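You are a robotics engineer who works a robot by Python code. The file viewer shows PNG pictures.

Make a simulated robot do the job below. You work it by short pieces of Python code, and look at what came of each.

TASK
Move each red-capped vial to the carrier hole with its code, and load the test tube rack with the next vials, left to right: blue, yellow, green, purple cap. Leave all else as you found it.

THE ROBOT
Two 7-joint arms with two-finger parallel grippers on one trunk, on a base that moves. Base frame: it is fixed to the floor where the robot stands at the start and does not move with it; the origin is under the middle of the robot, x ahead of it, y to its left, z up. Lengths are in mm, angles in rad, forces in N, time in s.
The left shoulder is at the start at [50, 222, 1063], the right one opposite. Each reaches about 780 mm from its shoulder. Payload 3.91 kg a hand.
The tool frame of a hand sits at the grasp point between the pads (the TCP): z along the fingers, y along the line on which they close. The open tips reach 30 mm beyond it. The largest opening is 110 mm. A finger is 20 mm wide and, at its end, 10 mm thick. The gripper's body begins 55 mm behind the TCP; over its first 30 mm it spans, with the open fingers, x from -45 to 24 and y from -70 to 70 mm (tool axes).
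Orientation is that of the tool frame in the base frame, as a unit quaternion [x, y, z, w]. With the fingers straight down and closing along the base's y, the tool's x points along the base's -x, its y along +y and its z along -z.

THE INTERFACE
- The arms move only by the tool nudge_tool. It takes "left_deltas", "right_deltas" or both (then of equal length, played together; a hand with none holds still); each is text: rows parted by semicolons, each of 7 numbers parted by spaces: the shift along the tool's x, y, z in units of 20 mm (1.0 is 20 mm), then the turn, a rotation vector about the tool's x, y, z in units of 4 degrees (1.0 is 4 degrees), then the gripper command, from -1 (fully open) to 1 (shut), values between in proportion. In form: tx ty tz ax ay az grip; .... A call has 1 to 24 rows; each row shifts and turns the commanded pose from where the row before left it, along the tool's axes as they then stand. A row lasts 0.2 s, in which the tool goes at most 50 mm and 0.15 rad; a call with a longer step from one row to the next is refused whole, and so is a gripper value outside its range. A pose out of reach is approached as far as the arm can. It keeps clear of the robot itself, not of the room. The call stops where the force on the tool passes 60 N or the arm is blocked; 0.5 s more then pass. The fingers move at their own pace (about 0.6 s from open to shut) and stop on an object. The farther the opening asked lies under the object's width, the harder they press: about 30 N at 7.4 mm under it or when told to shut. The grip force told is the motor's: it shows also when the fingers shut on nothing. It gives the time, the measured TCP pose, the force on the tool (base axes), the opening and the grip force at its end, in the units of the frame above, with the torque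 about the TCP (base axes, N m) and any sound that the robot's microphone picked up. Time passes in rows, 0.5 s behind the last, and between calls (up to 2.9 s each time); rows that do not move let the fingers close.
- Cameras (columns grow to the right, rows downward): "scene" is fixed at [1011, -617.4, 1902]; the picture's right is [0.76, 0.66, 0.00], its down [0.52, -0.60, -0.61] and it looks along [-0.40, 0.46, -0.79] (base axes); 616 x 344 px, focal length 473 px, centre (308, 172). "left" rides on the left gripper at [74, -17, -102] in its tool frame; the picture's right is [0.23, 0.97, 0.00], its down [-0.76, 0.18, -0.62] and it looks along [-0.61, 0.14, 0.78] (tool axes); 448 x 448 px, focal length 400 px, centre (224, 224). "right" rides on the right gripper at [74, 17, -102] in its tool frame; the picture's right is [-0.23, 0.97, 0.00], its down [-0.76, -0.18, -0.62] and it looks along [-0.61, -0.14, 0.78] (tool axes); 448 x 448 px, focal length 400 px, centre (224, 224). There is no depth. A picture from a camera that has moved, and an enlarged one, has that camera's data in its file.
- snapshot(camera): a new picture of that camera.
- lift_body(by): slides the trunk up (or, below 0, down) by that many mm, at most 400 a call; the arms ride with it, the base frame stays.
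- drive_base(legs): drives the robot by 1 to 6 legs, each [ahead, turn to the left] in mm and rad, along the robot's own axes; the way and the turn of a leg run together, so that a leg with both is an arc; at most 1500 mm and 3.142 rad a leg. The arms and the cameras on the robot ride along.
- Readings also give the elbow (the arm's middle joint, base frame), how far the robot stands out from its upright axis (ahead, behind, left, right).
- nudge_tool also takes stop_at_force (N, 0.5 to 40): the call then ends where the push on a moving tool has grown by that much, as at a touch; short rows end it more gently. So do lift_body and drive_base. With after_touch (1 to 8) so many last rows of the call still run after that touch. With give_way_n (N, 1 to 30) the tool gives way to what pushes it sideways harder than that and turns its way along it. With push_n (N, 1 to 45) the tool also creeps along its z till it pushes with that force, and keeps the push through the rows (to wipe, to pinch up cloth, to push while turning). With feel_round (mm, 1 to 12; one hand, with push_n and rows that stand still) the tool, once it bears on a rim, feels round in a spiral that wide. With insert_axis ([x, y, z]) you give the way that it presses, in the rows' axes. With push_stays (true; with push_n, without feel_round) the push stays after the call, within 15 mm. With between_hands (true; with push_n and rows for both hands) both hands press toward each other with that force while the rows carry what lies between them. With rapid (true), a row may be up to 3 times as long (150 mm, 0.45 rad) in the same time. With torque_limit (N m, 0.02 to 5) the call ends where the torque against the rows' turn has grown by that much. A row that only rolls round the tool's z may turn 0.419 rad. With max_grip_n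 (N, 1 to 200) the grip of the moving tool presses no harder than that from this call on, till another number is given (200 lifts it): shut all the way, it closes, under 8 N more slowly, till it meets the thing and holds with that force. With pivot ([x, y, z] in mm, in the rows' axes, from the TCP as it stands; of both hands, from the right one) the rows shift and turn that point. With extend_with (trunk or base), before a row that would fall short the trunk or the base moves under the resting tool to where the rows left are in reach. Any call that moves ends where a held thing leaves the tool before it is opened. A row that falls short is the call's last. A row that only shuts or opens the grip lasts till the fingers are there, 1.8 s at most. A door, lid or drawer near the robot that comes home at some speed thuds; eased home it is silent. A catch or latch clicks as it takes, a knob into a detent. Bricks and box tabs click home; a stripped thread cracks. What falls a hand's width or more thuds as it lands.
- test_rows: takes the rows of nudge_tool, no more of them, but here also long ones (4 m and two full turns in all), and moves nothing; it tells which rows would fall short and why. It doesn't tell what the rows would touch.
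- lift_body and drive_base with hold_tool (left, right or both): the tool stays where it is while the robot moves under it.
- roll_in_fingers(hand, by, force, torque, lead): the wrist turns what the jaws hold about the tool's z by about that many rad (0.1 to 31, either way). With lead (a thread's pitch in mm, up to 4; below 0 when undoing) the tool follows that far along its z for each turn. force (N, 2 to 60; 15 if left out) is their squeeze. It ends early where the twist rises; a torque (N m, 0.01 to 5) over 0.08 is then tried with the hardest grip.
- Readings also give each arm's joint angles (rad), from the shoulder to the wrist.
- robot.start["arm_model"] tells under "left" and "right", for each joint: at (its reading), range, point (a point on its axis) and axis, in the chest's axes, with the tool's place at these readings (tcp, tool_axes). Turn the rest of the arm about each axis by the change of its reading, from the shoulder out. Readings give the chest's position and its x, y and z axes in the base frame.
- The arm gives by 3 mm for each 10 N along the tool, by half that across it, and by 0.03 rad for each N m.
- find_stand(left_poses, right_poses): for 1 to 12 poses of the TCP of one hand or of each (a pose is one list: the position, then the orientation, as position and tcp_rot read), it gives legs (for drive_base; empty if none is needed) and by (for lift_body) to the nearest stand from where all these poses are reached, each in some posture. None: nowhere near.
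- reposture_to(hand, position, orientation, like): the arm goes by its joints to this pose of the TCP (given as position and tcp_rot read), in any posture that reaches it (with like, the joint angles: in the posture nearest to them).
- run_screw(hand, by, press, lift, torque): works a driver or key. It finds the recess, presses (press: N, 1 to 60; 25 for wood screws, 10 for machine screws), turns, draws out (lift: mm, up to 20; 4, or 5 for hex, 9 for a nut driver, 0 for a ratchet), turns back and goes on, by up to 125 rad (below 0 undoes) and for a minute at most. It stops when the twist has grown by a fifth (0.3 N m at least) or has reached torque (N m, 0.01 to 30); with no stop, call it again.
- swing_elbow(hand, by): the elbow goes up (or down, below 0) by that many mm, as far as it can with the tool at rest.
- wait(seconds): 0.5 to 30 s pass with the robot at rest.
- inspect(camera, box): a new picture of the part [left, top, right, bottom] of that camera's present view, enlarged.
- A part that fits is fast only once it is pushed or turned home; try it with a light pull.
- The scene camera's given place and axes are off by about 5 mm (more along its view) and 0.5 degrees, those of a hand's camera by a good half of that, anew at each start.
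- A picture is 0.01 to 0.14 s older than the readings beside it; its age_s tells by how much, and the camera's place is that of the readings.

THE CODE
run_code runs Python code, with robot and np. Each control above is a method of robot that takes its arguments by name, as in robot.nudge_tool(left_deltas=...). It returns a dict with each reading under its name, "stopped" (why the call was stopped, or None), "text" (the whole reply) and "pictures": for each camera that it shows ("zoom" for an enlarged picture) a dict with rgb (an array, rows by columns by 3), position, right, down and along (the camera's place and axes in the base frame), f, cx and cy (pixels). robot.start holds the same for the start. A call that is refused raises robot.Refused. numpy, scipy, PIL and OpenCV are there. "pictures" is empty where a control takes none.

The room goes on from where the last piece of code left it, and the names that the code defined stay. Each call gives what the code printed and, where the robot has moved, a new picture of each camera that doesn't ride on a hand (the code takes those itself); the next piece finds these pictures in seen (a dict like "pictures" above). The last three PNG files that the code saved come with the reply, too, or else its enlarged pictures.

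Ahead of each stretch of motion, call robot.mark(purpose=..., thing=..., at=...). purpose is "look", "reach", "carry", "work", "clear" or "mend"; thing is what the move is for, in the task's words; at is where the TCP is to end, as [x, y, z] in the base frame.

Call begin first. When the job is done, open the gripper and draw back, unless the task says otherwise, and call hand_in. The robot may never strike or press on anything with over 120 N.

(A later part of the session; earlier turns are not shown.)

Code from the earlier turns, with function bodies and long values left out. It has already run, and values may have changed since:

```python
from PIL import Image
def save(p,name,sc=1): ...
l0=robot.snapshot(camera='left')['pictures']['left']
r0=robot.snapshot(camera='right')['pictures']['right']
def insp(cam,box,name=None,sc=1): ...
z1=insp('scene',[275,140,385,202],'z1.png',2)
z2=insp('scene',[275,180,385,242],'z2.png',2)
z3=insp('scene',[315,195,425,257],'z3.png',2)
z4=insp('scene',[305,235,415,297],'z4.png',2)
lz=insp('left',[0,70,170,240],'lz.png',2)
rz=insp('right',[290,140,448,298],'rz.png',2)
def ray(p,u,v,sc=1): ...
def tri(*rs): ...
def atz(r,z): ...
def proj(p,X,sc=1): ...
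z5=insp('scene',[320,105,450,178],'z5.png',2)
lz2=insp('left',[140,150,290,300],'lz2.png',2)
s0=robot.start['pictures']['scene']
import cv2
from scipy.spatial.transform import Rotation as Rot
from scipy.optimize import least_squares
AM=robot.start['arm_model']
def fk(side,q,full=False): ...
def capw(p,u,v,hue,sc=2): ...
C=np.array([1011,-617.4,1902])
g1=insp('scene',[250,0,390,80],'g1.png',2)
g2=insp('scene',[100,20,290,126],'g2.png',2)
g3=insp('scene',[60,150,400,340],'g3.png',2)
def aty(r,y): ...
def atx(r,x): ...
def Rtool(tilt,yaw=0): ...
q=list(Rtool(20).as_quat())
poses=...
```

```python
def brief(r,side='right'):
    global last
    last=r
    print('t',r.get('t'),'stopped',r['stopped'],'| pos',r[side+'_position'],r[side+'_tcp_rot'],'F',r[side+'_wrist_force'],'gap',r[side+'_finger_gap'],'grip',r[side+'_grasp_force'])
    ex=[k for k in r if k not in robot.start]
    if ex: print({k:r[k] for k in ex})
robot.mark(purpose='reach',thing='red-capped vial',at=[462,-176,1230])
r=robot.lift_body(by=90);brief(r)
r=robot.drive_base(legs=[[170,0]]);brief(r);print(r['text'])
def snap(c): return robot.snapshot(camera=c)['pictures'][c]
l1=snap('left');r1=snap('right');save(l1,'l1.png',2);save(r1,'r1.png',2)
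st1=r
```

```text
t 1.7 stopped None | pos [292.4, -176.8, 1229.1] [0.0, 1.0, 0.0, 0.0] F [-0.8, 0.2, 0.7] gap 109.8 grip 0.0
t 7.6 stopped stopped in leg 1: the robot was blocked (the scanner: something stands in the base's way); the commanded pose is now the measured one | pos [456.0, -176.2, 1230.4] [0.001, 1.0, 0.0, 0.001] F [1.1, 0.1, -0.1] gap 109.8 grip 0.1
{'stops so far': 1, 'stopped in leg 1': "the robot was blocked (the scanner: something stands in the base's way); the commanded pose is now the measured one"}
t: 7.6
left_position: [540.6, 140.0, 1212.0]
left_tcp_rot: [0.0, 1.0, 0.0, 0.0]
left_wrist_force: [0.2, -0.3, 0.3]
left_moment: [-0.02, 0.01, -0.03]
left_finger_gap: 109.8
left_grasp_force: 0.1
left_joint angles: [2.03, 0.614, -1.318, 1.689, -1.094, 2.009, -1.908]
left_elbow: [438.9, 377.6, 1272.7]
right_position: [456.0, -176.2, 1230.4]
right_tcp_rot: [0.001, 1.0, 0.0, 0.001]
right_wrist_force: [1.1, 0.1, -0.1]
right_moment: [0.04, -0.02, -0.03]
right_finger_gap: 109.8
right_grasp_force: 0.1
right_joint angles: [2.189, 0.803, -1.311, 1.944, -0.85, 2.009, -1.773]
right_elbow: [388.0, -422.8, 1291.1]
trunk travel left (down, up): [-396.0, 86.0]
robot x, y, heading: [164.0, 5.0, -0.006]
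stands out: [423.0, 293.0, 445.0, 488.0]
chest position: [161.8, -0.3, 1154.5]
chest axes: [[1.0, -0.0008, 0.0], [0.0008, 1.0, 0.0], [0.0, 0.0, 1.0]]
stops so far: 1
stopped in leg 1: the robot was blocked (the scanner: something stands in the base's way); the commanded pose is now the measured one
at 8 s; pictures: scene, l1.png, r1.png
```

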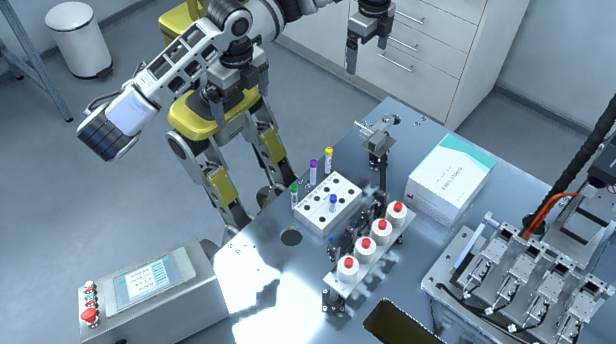

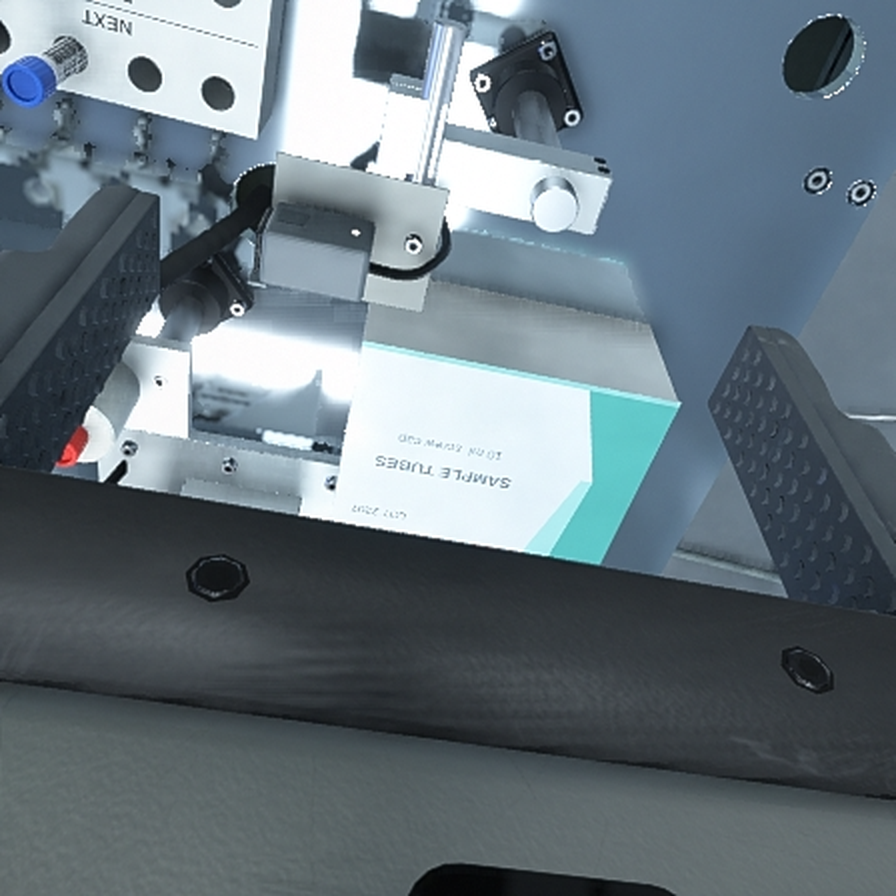

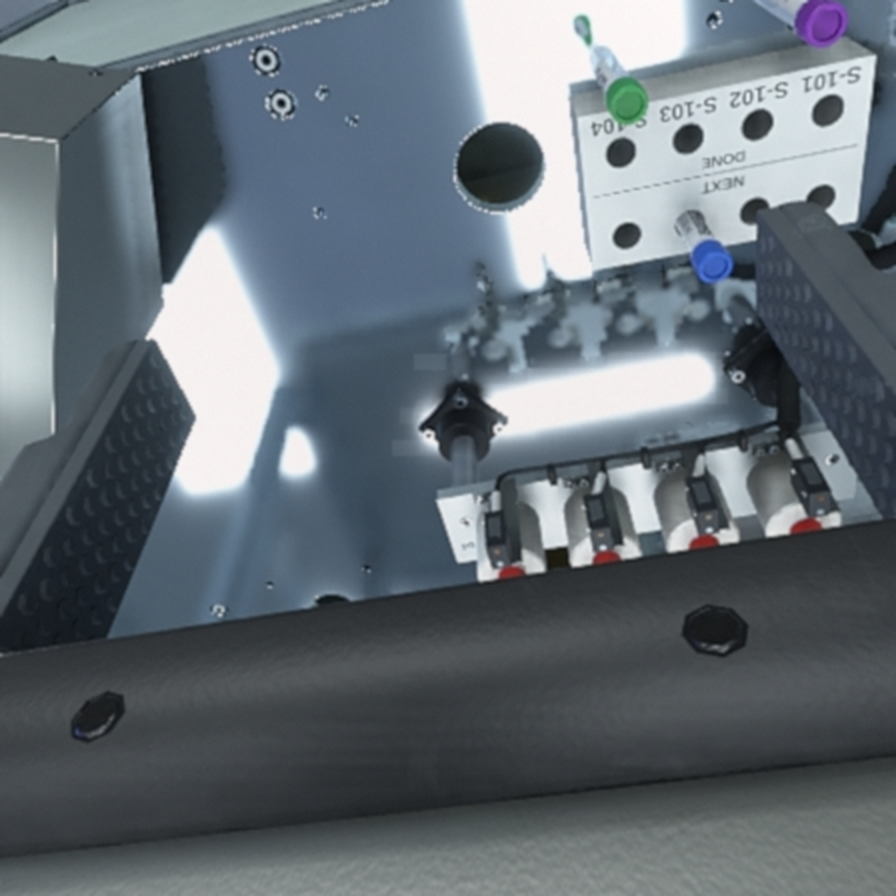

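```python
l1a=insp('left',[0,0,240,240],'l1a.png',2)
r1a=insp('right',[280,0,448,168],'r1a.png',2)
r1b=insp('right',[205,130,435,360],'r1b.png',2)
l1b=insp('left',[0,0,140,140])
for z in (l1,l1a,r1,r1a,r1b): print({k:v for k,v in z.items() if k!='rgb'})
```

```text
{'position': array([ 467.2,  124.5, 1315.8]), 'right': array([-2.272e-01,  9.738e-01, -3.000e-04]), 'down': array([0.7615, 0.1778, 0.6233]), 'along': array([ 0.607 ,  0.1414, -0.782 ]), 'f': 400.3, 'cx': 224.0, 'cy': 224.0, 'age_s': 0.052}
{'position': array([ 467.2,  124.5, 1315.8]), 'right': array([-2.272e-01,  9.738e-01, -3.000e-04]), 'down': array([0.7615, 0.1778, 0.6233]), 'along': array([ 0.607 ,  0.1414, -0.782 ]), 'f': 747.2, 'cx': 418.1, 'cy': 418.1, 'age_s': 0.052}
{'position': array([ 380.8, -158.9, 1332.1]), 'right': array([ 0.227 ,  0.9739, -0.0024]), 'down': array([ 0.762 , -0.1762,  0.6232]), 'along': array([ 0.6065, -0.1432, -0.7821]), 'f': 400.3, 'cx': 224.0, 'cy': 224.0, 'age_s': 0.03}
{'position': array([ 380.8, -158.9, 1332.1]), 'right': array([ 0.227 ,  0.9739, -0.0024]), 'down': array([ 0.762 , -0.1762,  0.6232]), 'along': array([ 0.6065, -0.1432, -0.7821]), 'f': 1067.5, 'cx': -149.3, 'cy': 597.3, 'age_s': 0.03}
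{'position': array([ 380.8, -158.9, 1332.1]), 'right': array([ 0.227 ,  0.9739, -0.0024]), 'down': array([ 0.762 , -0.1762,  0.6232]), 'along': array([ 0.6065, -0.1432, -0.7821]), 'f': 779.7, 'cx': 37.0, 'cy': 183.1, 'age_s': 0.03}
at 8 s; pictures: l1a.png, r1a.png, r1b.png
```

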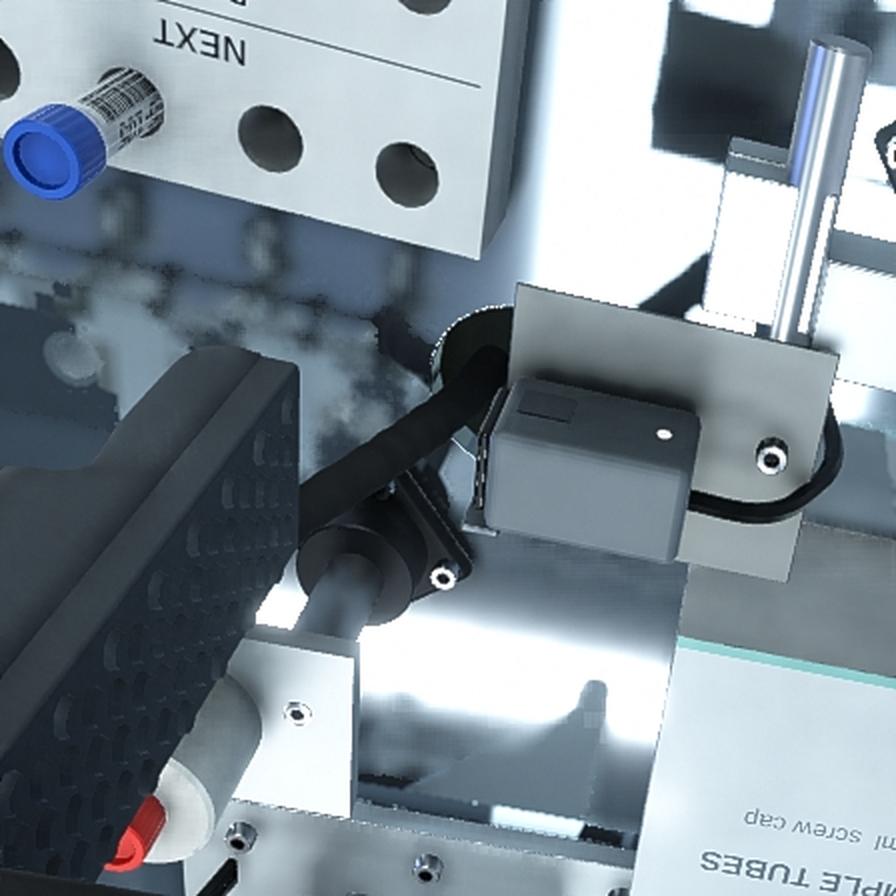

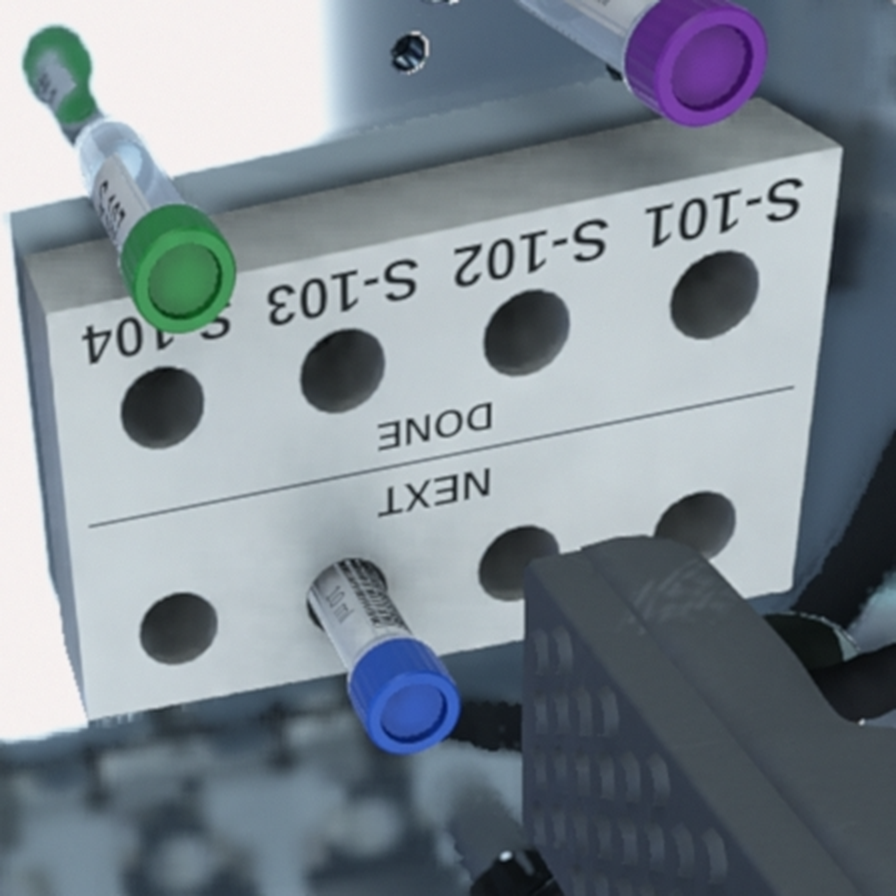

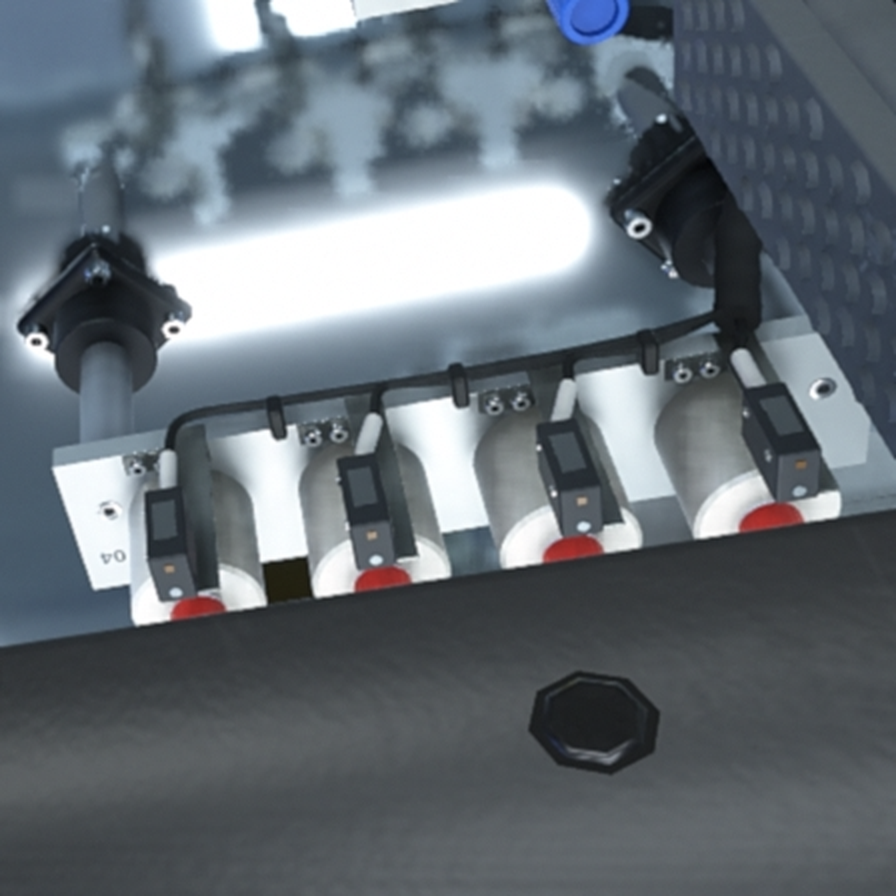

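```python
OBS=[]  # (cam, station, pic, name, u, v, sigma px)
def add(cam,st,p,d,sc=2,sg=0.7):
    for k,(u,v) in d.items(): OBS.append((cam,st,p,k,u/sc,v/sc,sg))
add('scene','s',z1,dict(Y=(605,110),Yb=(589,357),P=(433,241),G=(217,514),h1=(684,455),h2=(579,550),n1=(851,574),cFL=(973,561),cNL=(668,345),sw=(359,518),sh=(387,575)))
add('scene','s',z2,dict(h3=(472,205),h4=(361,306),n2=(747,230),n4=(530,437),cFR=(526,549),cNR=(217,308),B=(653,188),se2=(1044,348),se3=(859,548),se1=(1220,157)))
add('scene','s',z3,dict(R1=(931,114),R2=(759,309),R3=(576,514),rFL=(1134,213),rNL=(891,55)))
add('scene','s',z4,dict(R4=(494,288),se4=(329,150),rNR=(205,494),rs=(349,514),rb=(229,626)))
add('scene','s',z5,dict(rod=(336,172),bolt=(493,530),p1=(385,382),p3=(728,335),p4=(549,228),post=(629,116)),sg=1.0)
add('left','l0',lz,dict(Y=(578,457),Yb=(686,222),h1=(454,526),n1=(445,724),cFL=(546,810),sw=(301,83)))
add('left','l0',lz2,dict(rod=(250,520),bolt=(419,272)))
add('right','r0',rz,dict(G=(292,494),h2=(615,428),h3=(430,456),n2=(601,605),n4=(256,655),cFR=(161,726),cNR=(135,412)))
add('left','l1',l1a,dict(n1=(407,174),n2=(270,138),cFL=(480,259),B=(43,159),p1=(517,283),p4=(838,354),p3=(787,582),rNL=(353,657),rFL=(350,817),rs1=(297,713),rb1=(443,577)))
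add('left','l1',l1,dict(bolt=(483,83),post=(555,210)))
add('right','r1',r1a,dict(h1=(714,294),h2=(527,332),h3=(342,370),h4=(162,407),n4=(178,628),G=(184,281),P=(711,66),B=(412,711),cNL=(841,148),cNR=(47,314),cFR=(89,720),cFL=(792,589),sh=(409,51)))
add('right','r1',r1b,dict(se4=(176,593),se3=(376,560),se2=(584,527),se1=(799,491),rs=(110,511),rs1=(822,388),rNR=(54,466),rb=(36,341),rb1=(638,227)))
CAMS=['scene','left','right']
MO={c:np.zeros(6) for c in CAMS}; SN={}; PT={}
def axes(p):
    A=np.array([p['right'],p['down'],p['along']],float).T
    U,_,Vt=np.linalg.svd(A);return U@Vt
def corr(p,cam,st=None,mo=None,sn=None):
    m=(mo or MO)[cam];A=p.get('A')
    if A is None: A=p['A']=axes(p)
    pos=np.array(p['position'])+A@m[:3];A=A@Rot.from_rotvec(m[3:]).as_matrix()
    s=(sn or SN).get(st)
    if s is not None:
        Rs=Rot.from_rotvec(s[3:]).as_matrix();tcp=pos+A[:,2]*127
        pos=tcp+Rs@(pos-tcp)+s[:3];A=Rs@A
    return dict(position=pos,right=A[:,0],down=A[:,1],along=A[:,2],f=p['f'],cx=p['cx'],cy=p['cy'],rgb=p['rgb'])
EXTRA=[]
def ba(verbose=True):
    global MO,SN,PT
    names=sorted({o[3] for o in OBS});sts=sorted({o[1] for o in OBS if o[0]!='scene'})
    for n in names:
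        if n not in PT:
            oo=[o for o in OBS if o[3]==n];rs=[ray(o[2],o[4],o[5]) for o in oo]
            PT[n]=tri(*rs)[0] if len({o[1] for o in oo})>1 else atz(rs[0],975)
    P0=np.concatenate([PT[n] for n in names])
    x0=np.concatenate([MO[c] for c in CAMS]+[SN.get(s,np.zeros(6)) for s in sts]+[P0])
    def un(x):
        mo={c:x[6*i:6*i+6] for i,c in enumerate(CAMS)};k=18
        sn={s:x[k+6*i:k+6*i+6] for i,s in enumerate(sts)};k+=6*len(sts)
        return mo,sn,{n:x[k+3*i:k+3*i+3] for i,n in enumerate(names)}
    def res(x):
        mo,sn,pt=un(x);out=[];cc={}
        for c,s,p,n,u,v,sg in OBS:
            if id(p) not in cc: cc[id(p)]=corr(p,c,s,mo,sn)
            out+=list((proj(cc[id(p)],pt[n])-[u,v])/sg)
        out+=list(mo['scene']/[4,4,8,.007,.007,.007])
        for c in CAMS[1:]: out+=list(mo[c]/[2,2,3,.004,.004,.004])
        for s in sts: out+=list(sn[s]/[.4,.4,.4,.0012,.0012,.0012])
        for grp in (['h1','h2','h3','h4','n1','n2','n4'],['R1','R2','R3','R4'],['Y','P','G'],['se1','se2','se3','se4'],['K1','K2','K3','K4']):
            zz=np.array([pt[g][2] for g in grp if g in pt])
            if len(zz): out+=list((zz-zz.mean())/0.15)
        for f in EXTRA: out+=list(f(mo,sn,pt))
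        out+=list((x[-len(P0):]-P0)/200)
        return np.array(out)
    sol=least_squares(res,x0,loss='soft_l1',f_scale=2,x_scale='jac')
    MO,SN,pt=un(sol.x);PT.update(pt)
    rr=res(sol.x)[:2*len(OBS)].reshape(-1,2)
    print('rms',np.sqrt((rr**2).mean()).round(2),'bad',[(o[1],o[3],e.round(1)) for o,e in zip(OBS,rr) if np.abs(e).max()>2.5])
    if verbose:
        for c in CAMS: print(c,MO[c][:3].round(1),np.degrees(MO[c][3:]).round(2))
        for s in sts: print(s,SN[s][:3].round(2),(SN[s][3:]*1000).round(1))
ba()
for n in sorted(PT): print(n,PT[n].round(1))
print('scan top',tri(ray(corr(z5,'scene'),465,335,2),ray(corr(l1a,'left','l1'),490,442,2)))
print('bracket top',atx(ray(corr(z4,'scene'),395,132,2),PT['se4'][0]+6),aty(ray(corr(z4,'scene'),356,176,2),PT['se4'][1]+6))
```

```text
rms 2.23 bad [('l1', 'rb1', array([-0.8,  3.4])), ('r1', 'rb', array([28. ,  0.7])), ('r1', 'rb1', array([ 0. , -6.8]))]
scene [-0.9  2.6  1.4] [ 0.12  0.3  -0.15]
left [ 0.4 -0.4 -1.8] [-0.25 -0.38 -0.1 ]
right [0.4 0.5 0.8] [0.05 0.01 0.07]
l0 [-0.05  0.01 -0.1 ] [0.1 0.3 0.1]
l1 [0.02 0.   0.11] [-0.5 -0.9 -0.3]
r0 [ 0.03 -0.19  0.14] [-0.4 -0.6 -0.2]
r1 [-0.    0.2  -0.14] [0.5 0.7 0.1]
B [616.7 -55.8 904.7]
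G [517.3 -95.2 900.9]
P [501.8   1.1 900.9]
R1 [774.5 -14.2 975.7]
R2 [775.  -77.3 975.7]
R3 [ 775.2 -140.4  975.7]
R4 [ 775.5 -203.7  975.7]
Y [506.7  61.  900.8]
Yb [506.9  60.8 799.9]
bolt [586.8 169.5 815.1]
cFL [638.7  47.4 843.7]
cFR [ 634.3 -119.5  843.6]
cNL [539.9  49.5 844.3]
cNR [ 535.7 -117.   843.7]
h1 [564.6  25.4 844. ]
h2 [563.6 -14.5 844. ]
h3 [562.6 -54.3 844. ]
h4 [561.5 -94.3 844. ]
n1 [618.5  24.1 844. ]
n2 [617.5 -15.9 843.9]
n4 [615.3 -95.6 843.9]
p1 [595.2  77.1 972.8]
p3 [656.4 152.9 973.2]
p4 [594.8 152.4 972.9]
post [590.3 198.5 979.5]
rFL [808.6  31.  918.7]
rNL [743.9  30.5 918.5]
rNR [ 744.8 -251.5  917.2]
rb [ 747.7 -244.1  843.2]
rb1 [853.8  15.5 685. ]
rod [532.6 138.4 964.1]
rs [ 769.7 -236.4  918.6]
rs1 [769.1  13.4 918.4]
se1 [737.1 -22.1 994.2]
se2 [737.6 -84.6 994.2]
se3 [ 737.8 -147.   994.2]
se4 [ 738.1 -209.6  994.2]
sh [511.9 -26.8 798.3]
sw [495.3 -18.4 799.3]
scan top (array([ 617.4,   78.8, 1007.7]), [0.9, 0.9])
bracket top [ 744.1 -196.4  990.2] [ 740.9 -203.6  978.6]
at 8 s; pictures: none, as the robot has not moved
```

```python
OBS[:]=[o for o in OBS if o[3] not in('rb','rb1')];PT.pop('rb');PT.pop('rb1');ba()
for n in ('R1','R2','R3','R4','h1','h2','h3','h4','Y','P','G','B'): print(n,PT[n].round(1))
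zc=corr(z4,'scene')
dirc=(zc['position']-PT['R4'])[:2];dirc/=np.linalg.norm(dirc)
def z_on(r,xy):
    o,d=r;t=(np.array(xy)-o[:2])@d[:2]/(d[:2]@d[:2]);return (o+t*d).round(1)
print('cap bottom',z_on(ray(zc,487,372,2),PT['R4'][:2]+10*dirc),'socket top centre',z_on(ray(zc,487,330,2),PT['R4'][:2]))
def pose(r,side): return np.array(r[side+'_position'],float),Rot.from_quat(r[side+'_tcp_rot'])
def gcmd(gap): return float(np.clip(1-gap/55.,-1,1))
def curve(pts,blend):
    pts=[np.array(p,float) for p in pts];out=[pts[0]]
    if np.isscalar(blend): blend=[blend]*(len(pts)-2)
    for i in range(1,len(pts)-1):
        a,b,c=pts[i-1],pts[i],pts[i+1];bl=blend[i-1]
        b0,b1=(bl,bl) if np.isscalar(bl) else bl
        la,lc=np.linalg.norm(b-a),np.linalg.norm(c-b)
        p0=b+(a-b)/la*min(b0,np.linalg.norm(b-out[-1]));p2=b+(c-b)/lc*min(b1,lc if i==len(pts)-2 else lc*0.5)
        for t in np.linspace(0,1,20): out.append((1-t)**2*p0+2*t*(1-t)*b+t*t*p2)
    out.append(pts[-1]);return np.array(out)
def sample(cv,vmax=42,v0=10,v1=5,acc=12,n=None):
    s=np.r_[0,np.cumsum(np.linalg.norm(np.diff(cv,axis=0),axis=1))];L=s[-1]
    ss=np.linspace(0,L,400);v=np.minimum(vmax,np.minimum(np.sqrt(v0**2+2*acc*ss),np.sqrt(v1**2+2*acc*0.6*(L-ss))))
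    t=np.r_[0,np.cumsum(np.diff(ss)/(0.5*(v[1:]+v[:-1])))]
    n=n or max(1,int(np.ceil(t[-1])));sk=np.interp(np.linspace(0,t[-1],n+1),t,ss)
    return np.array([np.interp(sk,s,cv[:,k]) for k in range(3)]).T,sk/L
def rows(Ps,Rs,gs):
    out=[]
    for i in range(1,len(Ps)):
        d=Rs[i-1].inv().apply(Ps[i]-Ps[i-1])/20;a=np.degrees((Rs[i-1].inv()*Rs[i]).as_rotvec())/4
        out.append(' '.join('%.4f'%x for x in [*d,*a,gs[i]]))
    return '; '.join(out)
def plan(P0,R0,way,R1,g0,g1=None,blend=40,rspan=(0,1),gspan=(0,.5),**kw):
    Ps,f=sample(curve([P0]+list(way),blend),**kw)
    fr=np.clip((f-rspan[0])/(rspan[1]-rspan[0]),0,1);rv=(R0.inv()*R1).as_rotvec()
    Rs=[R0*Rot.from_rotvec(rv*x) for x in fr]
    g1=g0 if g1 is None else g1
    gs=g0+(g1-g0)*np.clip((f-gspan[0])/(gspan[1]-gspan[0]),0,1)
    return list(Ps),Rs,list(gs)
RG=Rtool(15);GO=np.array([-5.8,0,14.5]);UP=np.array([0,0,1.])
P0,R0=pose(last,'right');T=PT['R4']+GO
pr=plan(P0,R0,[T+[-10,0,110],T+45*UP],RG,-1,gcmd(36),blend=60,rspan=(0,.8),gspan=(0.1,.8))
PL,RL=pose(last,'left');RLp=Rot.from_euler('x',-60,degrees=True)*Rot.from_quat([0,1,0,0]);print(RLp.as_matrix().round(2))
pl=plan(PL,RL,[[545,265,1185]],RLp,-1,n=len(pr[0])-1)
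print(len(pr[0]))
print(robot.test_rows(left_deltas=rows(*pl),right_deltas=rows(*pr))['text'])
# whole tour, right arm
tour=[T,T+135*UP,PT['R1']+GO+135*UP,PT['R1']+GO,PT['R1']+GO+135*UP,PT['h1']+GO+260*UP,PT['h1']+GO+60*UP,PT['Y']+GO+30*UP,PT['Y']+GO,PT['Y']+GO+130*UP,PT['G']+GO+130*UP,PT['G']+GO]
Ps=[P0]+tour;Rs=[R0]+[RG]*len(tour)
print(robot.test_rows(right_deltas=rows(Ps,Rs,[.5]*len(Ps)),left_deltas=rows([PL]+[pl[0][-1]]*len(tour),[RL]+[RLp]*len(tour),[-1]*len(Ps)))['text'])
```

```text
rms 0.32 bad []
scene [-0.5  2.2  1.7] [ 0.1   0.28 -0.2 ]
left [-0.8  0.6 -1.5] [-0.08 -0.24 -0.11]
right [ 1.  -0.8 -0. ] [-0.09 -0.07  0.07]
l0 [-0.1  -0.03 -0.08] [-0.   0.2  0. ]
l1 [0.11 0.   0.12] [-0.3 -0.3 -0.1]
r0 [ 0.04 -0.21  0.11] [-0.5 -0.4 -0.1]
r1 [-0.05  0.26 -0.13] [ 0.4  0.3 -0.1]
R1 [774.4 -14.1 975.8]
R2 [775.  -77.2 975.8]
R3 [ 775.2 -140.4  975.8]
R4 [ 775.6 -203.6  975.8]
h1 [564.6  25.3 843.8]
h2 [563.6 -14.5 843.8]
h3 [562.6 -54.4 843.8]
h4 [561.5 -94.3 843.8]
Y [506.9  60.8 900.6]
P [501.7   1.1 900.6]
G [517.2 -95.1 900.6]
B [616.7 -55.8 904.5]
cap bottom [ 781.7 -211.6  959.9] socket top centre [ 775.6 -203.6  957.8]
[[-1.    0.    0.  ]
 [ 0.    0.5  -0.87]
 [-0.   -0.87 -0.5 ]]
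14
every row is in reach
every row is in reach
at 8 s; pictures: scene
```

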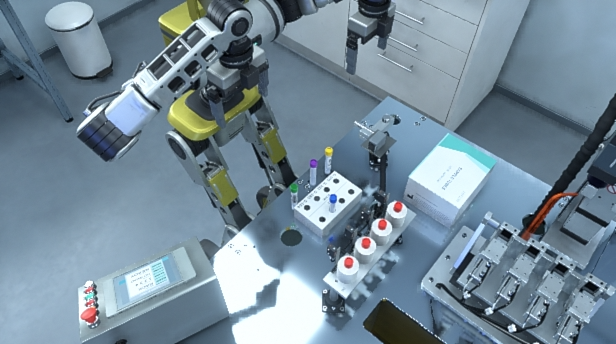

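```python
GO=np.array([-6.0,0,16.5]);T=PT['R4']+GO
pr=plan(P0,R0,[T+[-5,0,105],T+32*UP],RG,-1,gcmd(36),blend=60,rspan=(0,.8),gspan=(0.1,.8))
pl=plan(PL,RL,[[545,265,1185]],RLp,-1,n=len(pr[0])-1)
robot.mark(purpose='reach',thing='red-capped vial',at=[float(x) for x in T.round(1)])
r=robot.nudge_tool(left_deltas=rows(*pl),right_deltas=rows(*pr));brief(r);brief(r,'left');print(pr[0][-1],RG.as_quat(),r['pictures'].keys())
r2=snap('right');l2=snap('left');save(r2,'r2.png',2);save(l2,'l2.png',2)
def zoomat(cam,base,X,w,name=None,sc=2,st=None):
    u,v=proj(corr(base,cam,st),X);H,W=base['rgb'].shape[:2];h=w*H/W
    u=np.clip(u,w/2,W-w/2);v=np.clip(v,h/2,H-h/2)
    return insp(cam,[int(round(x)) for x in (u-w/2,v-h/2,u+w/2,v+h/2)],name,sc)
sz=zoomat('scene',s0,PT['R4']+15*UP,104,'sz.png')
```

```text
t 10.5 stopped None | pos [767.2, -203.4, 1023.9] [0.001, 0.992, -0.001, 0.13] F [0.4, 0.1, 0.3] gap 35.5 grip 0.1
{"left joints allow a turn about the tool's z of": [0.349, -5.76], "right joints allow a turn about the tool's z of": [5.585, -0.349], 'stops so far': 1}
t 10.5 stopped None | pos [545.1, 267.1, 1184.7] [0.0, 0.865, -0.502, 0.001] F [0.7, 0.0, -0.4] gap 109.8 grip 0.1
{"left joints allow a turn about the tool's z of": [0.349, -5.76], "right joints allow a turn about the tool's z of": [5.585, -0.349], 'stops so far': 1}
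[ 769.63359975 -203.56821374 1024.26867721] [0.         0.99144486 0.         0.13052619] dict_keys([])
at 11 s; pictures: scene, r2.png, l2.png, sz.png
```

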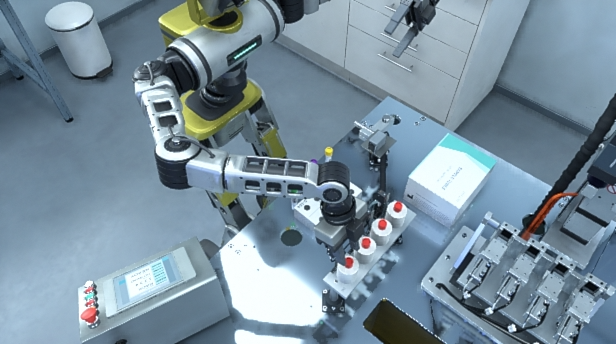

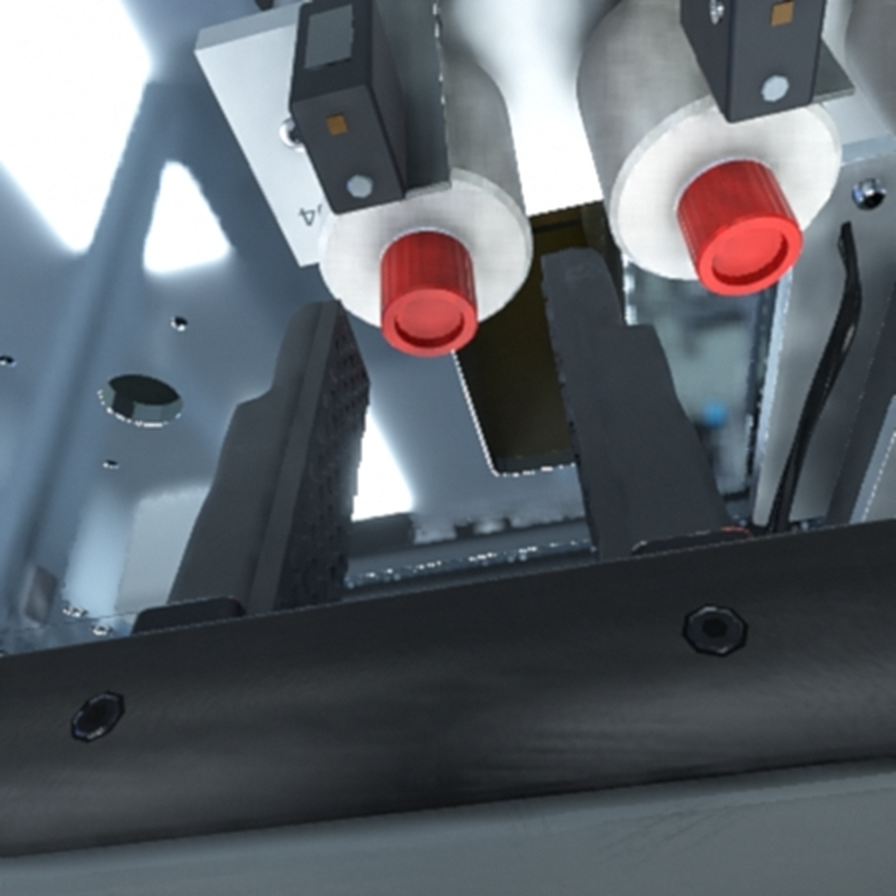

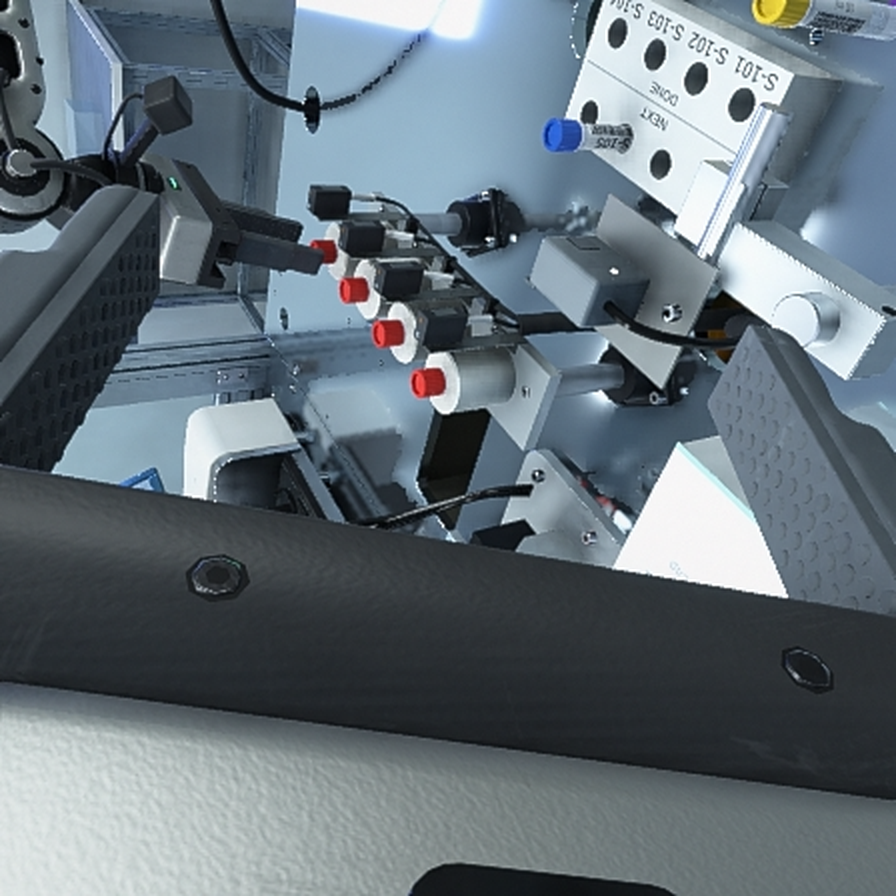

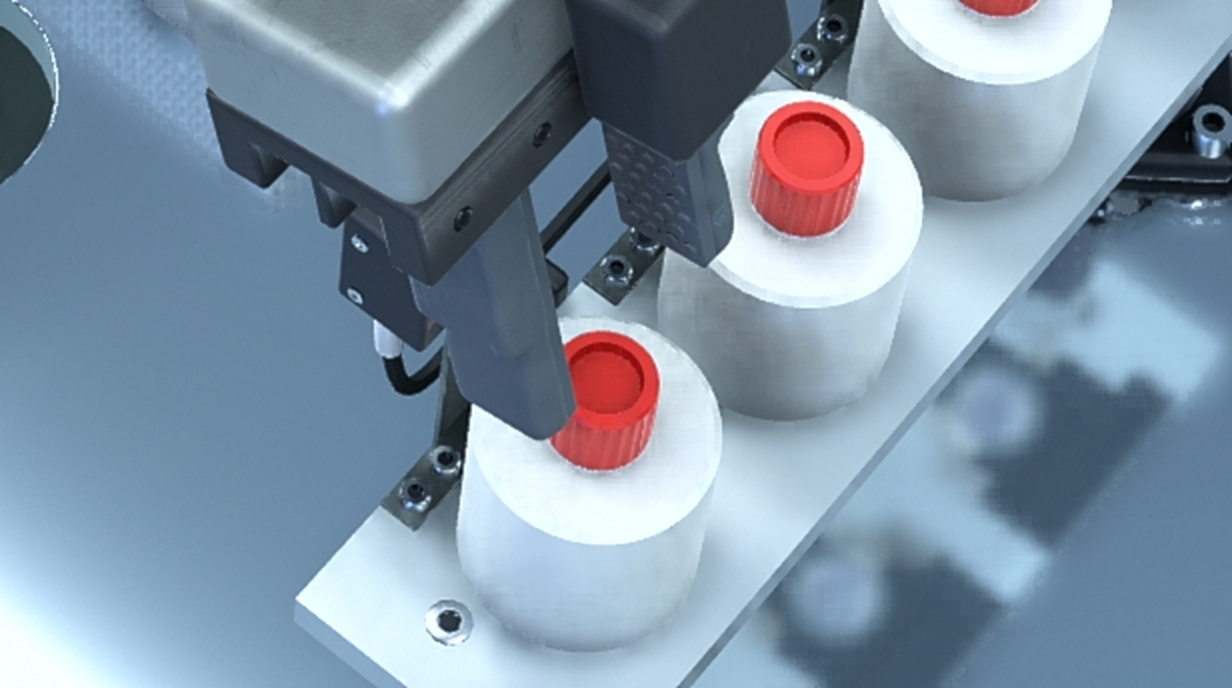

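```python
print(r['text'])
l2a=insp('left',[135,85,275,225],'l2a.png',2)
l2b=insp('left',[265,0,405,140],'l2b.png',2)
r2a=insp('right',[150,0,430,280],'r2a.png',2)
for nm,p,c,ns in (('l2a',l2a,'left',['R1','R2','R3','R4','rs1']),('l2b',l2b,'left',['h1','h2','h3','h4','n1','B','Y']),('r2a',r2a,'right',['R3','R4','se3','se4'])):
    print(nm,{n:proj(corr(p,c),PT[n],2).round().tolist() for n in ns})
```

```text
t: 10.5
left_position: [545.1, 267.1, 1184.7]
left_tcp_rot: [0.0, 0.865, -0.502, 0.001]
left_wrist_force: [0.7, 0.0, -0.4]
left_moment: [0.04, 0.03, 0.02]
left_finger_gap: 109.8
left_grasp_force: 0.1
left_joint angles: [1.609, 1.365, -1.194, 1.723, -0.552, 1.473, -2.602]
left_elbow: [291.7, 509.2, 1164.6]
right_position: [767.2, -203.4, 1023.9]
right_tcp_rot: [0.001, 0.992, -0.001, 0.13]
right_wrist_force: [0.4, 0.1, 0.3]
right_moment: [0.0, -0.03, -0.01]
right_finger_gap: 35.5
right_grasp_force: 0.1
right_joint angles: [1.798, 0.529, -1.789, 1.18, -1.51, 1.344, -2.494]
right_elbow: [472.7, -355.5, 1212.0]
left joints allow a turn about the tool's z of: [0.349, -5.76]
right joints allow a turn about the tool's z of: [5.585, -0.349]
trunk travel left (down, up): [-396.0, 86.0]
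robot x, y, heading: [164.0, 5.0, -0.006]
stands out: [633.0, 293.0, 569.0, 424.0]
chest position: [162.4, -1.0, 1153.3]
chest axes: [[1.0, -0.0008, 0.0], [0.0008, 1.0, 0.0], [0.0, 0.0, 1.0]]
stops so far: 1
l2a {'R1': [540.0, 693.0], 'R2': [409.0, 534.0], 'R3': [294.0, 393.0], 'R4': [193.0, 269.0], 'rs1': [833.0, 717.0]}
l2b {'h1': [690.0, 340.0], 'h2': [544.0, 256.0], 'h3': [411.0, 180.0], 'h4': [290.0, 111.0], 'n1': [560.0, 621.0], 'B': [85.0, 437.0], 'Y': [782.0, 5.0]}
r2a {'R3': [732.0, 314.0], 'R4': [219.0, 428.0], 'se3': [749.0, 112.0], 'se4': [76.0, 277.0]}
at 11 s; pictures: l2a.png, l2b.png, r2a.png
```

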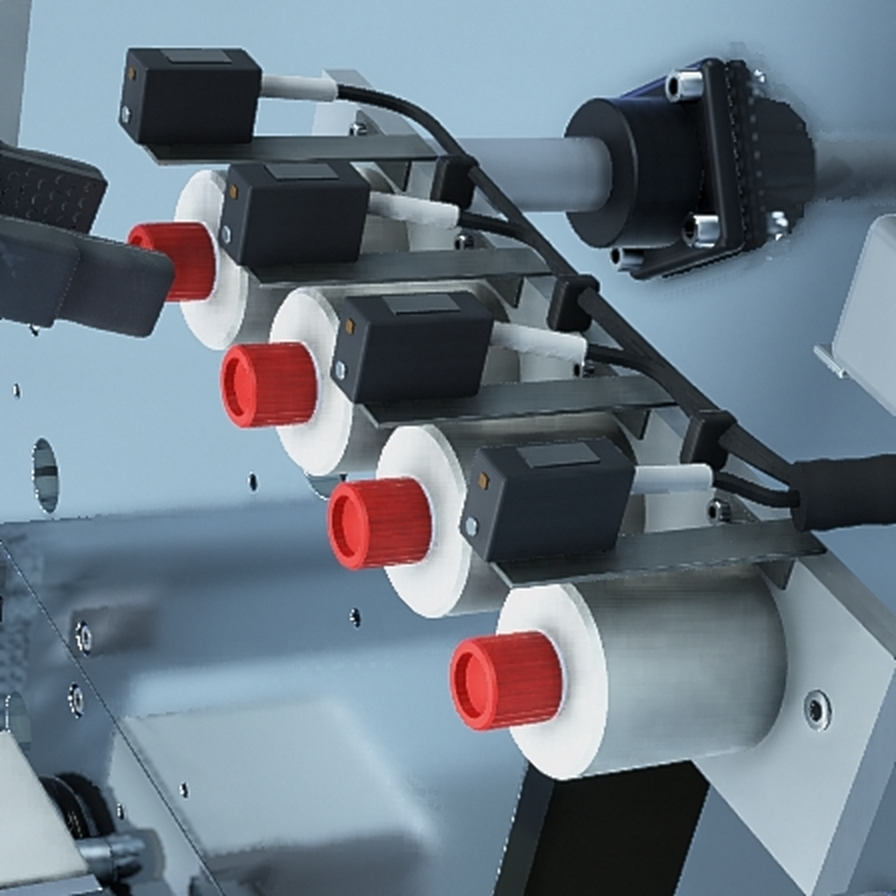

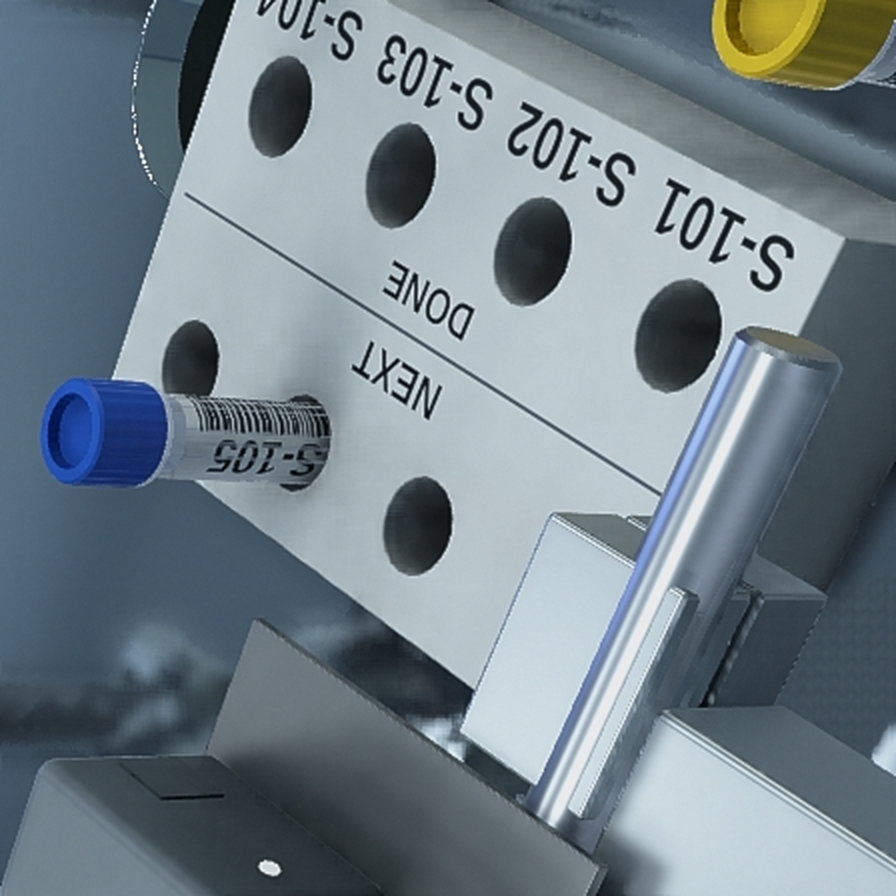

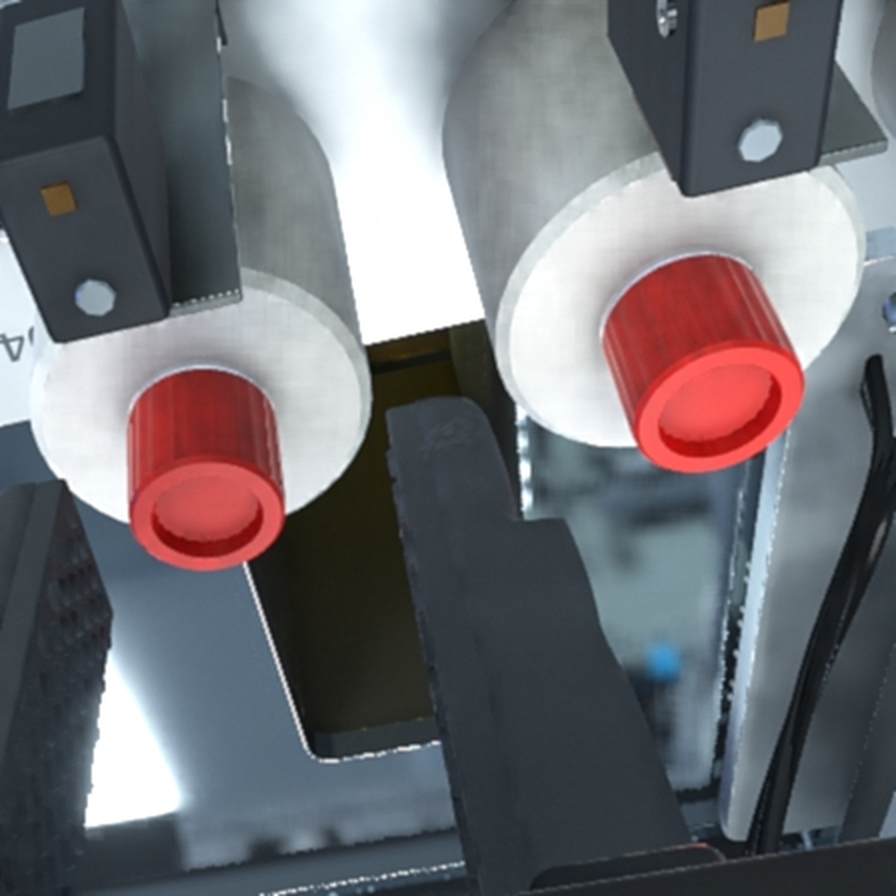

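```python
add('left','l2',l2a,dict(R1=(473,683),R2=(348,525),R3=(238,386),rs1=(818,710),se1=(472,526),se2=(341,369),se3=(226,234),se4=(125,116)))
add('left','l2',l2b,dict(h1=(678,335),h2=(533,251),h3=(401,175),h4=(280,106),n2=(418,525),B=(73,432),cNL=(846,238),p1=(258,620)))
add('right','r2',r2a,dict(R3=(719,407),R4=(207,515),se3=(760,141),se4=(96,297)))
ba()
for n in ('R1','R2','R3','R4','h1','h2','h3','h4','Y','P','G','B','se1','se4','p1'): print(n,PT[n].round(1))
zc=corr(z4,'scene')
print('cap bottom',z_on(ray(zc,487,372,2),PT['R4'][:2]+10*dirc),'socket top centre',z_on(ray(zc,487,330,2),PT['R4'][:2]))
lc=corr(l2a,'left','l2');print('socket1 top',z_on(ray(lc,547,683,2),PT['R1'][:2]))
rc=corr(r2a,'right','r2');print('bracket',tri(ray(rc,241,298,2),ray(lc,158,164,2),ray(zc,397,133,2)))
# overlay finger model
Pm,Rm=pose(last,'right')
def overlay(pc,polys,name,sc=2):
    im=cv2.resize(np.asarray(pc['rgb']).astype(np.uint8),None,fx=sc,fy=sc,interpolation=cv2.INTER_CUBIC).copy()
    for pl_,col in polys:
        q=np.array([proj(pc,X,sc)-0.5 for X in pl_]);cv2.polylines(im,[np.round(q*16).astype(np.int32)],True,col,1,cv2.LINE_AA,4)
    if name: Image.fromarray(im).save(name)
    return im
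def circ(c,r,n=48): return [np.array(c)+r*np.array([np.cos(a),np.sin(a),0]) for a in np.linspace(0,2*np.pi,n,endpoint=False)]
g=35.5/2
F=[([Pm+Rm.apply([x,s*g,z]) for x,z in ((10,-30),(10,30),(-10,30),(-10,-30))],(0,255,0)) for s in (1,-1)]
F+=[(circ(PT[n],10),(255,255,0)) for n in('R3','R4')]
overlay(corr(r2,'right','r2'),F,'o1.png');overlay(corr(sz,'scene'),F,'o2.png');overlay(lc,F,'o3.png');
```

```text
rms 0.34 bad []
scene [-0.5  0.9 -1.6] [ 0.05  0.33 -0.32]
left [-0.7  1.8 -3.2] [-0.26 -0.23 -0.18]
right [-0.3  0.3 -1.7] [-0.26  0.07  0.04]
l0 [-0.19 -0.07 -0.17] [-0.   0.5 -0.1]
l1 [0.12 0.01 0.19] [-0.3 -0.3 -0.3]
l2 [0.09 0.07 0.01] [-0.   0.1  0.7]
r0 [ 0.04 -0.21  0.05] [-0.6 -0.2 -0.2]
r1 [ 0.13  0.38 -0.11] [ 0.8 -0.1 -0.2]
r2 [-0.2  -0.16  0.05] [-0.2 -0.   0.4]
R1 [778.4 -20.3 988. ]
R2 [779.  -82.8 988. ]
R3 [ 779.3 -145.4  988. ]
R4 [ 779.7 -207.9  988. ]
h1 [566.1  25.5 845.8]
h2 [565.  -14.4 845.8]
h3 [564.1 -54.3 845.8]
h4 [563.2 -94.4 845.8]
Y [508.1  60.9 902.5]
P [502.9   1.1 902.4]
G [518.6 -95.3 902.5]
B [618.3 -55.8 906.8]
se1 [738.5 -21.8 996.8]
se4 [ 739.9 -209.6  996.8]
p1 [596.5  77.1 975. ]
cap bottom [ 785.9 -215.9  972.4] socket top centre [ 779.8 -207.9  970.1]
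socket1 top [780.  -19.  969.8]
bracket (array([ 746.3, -196.3,  992.7]), [0.1, 0.1, 0.1])
at 11 s; pictures: o1.png, o2.png, o3.png
```

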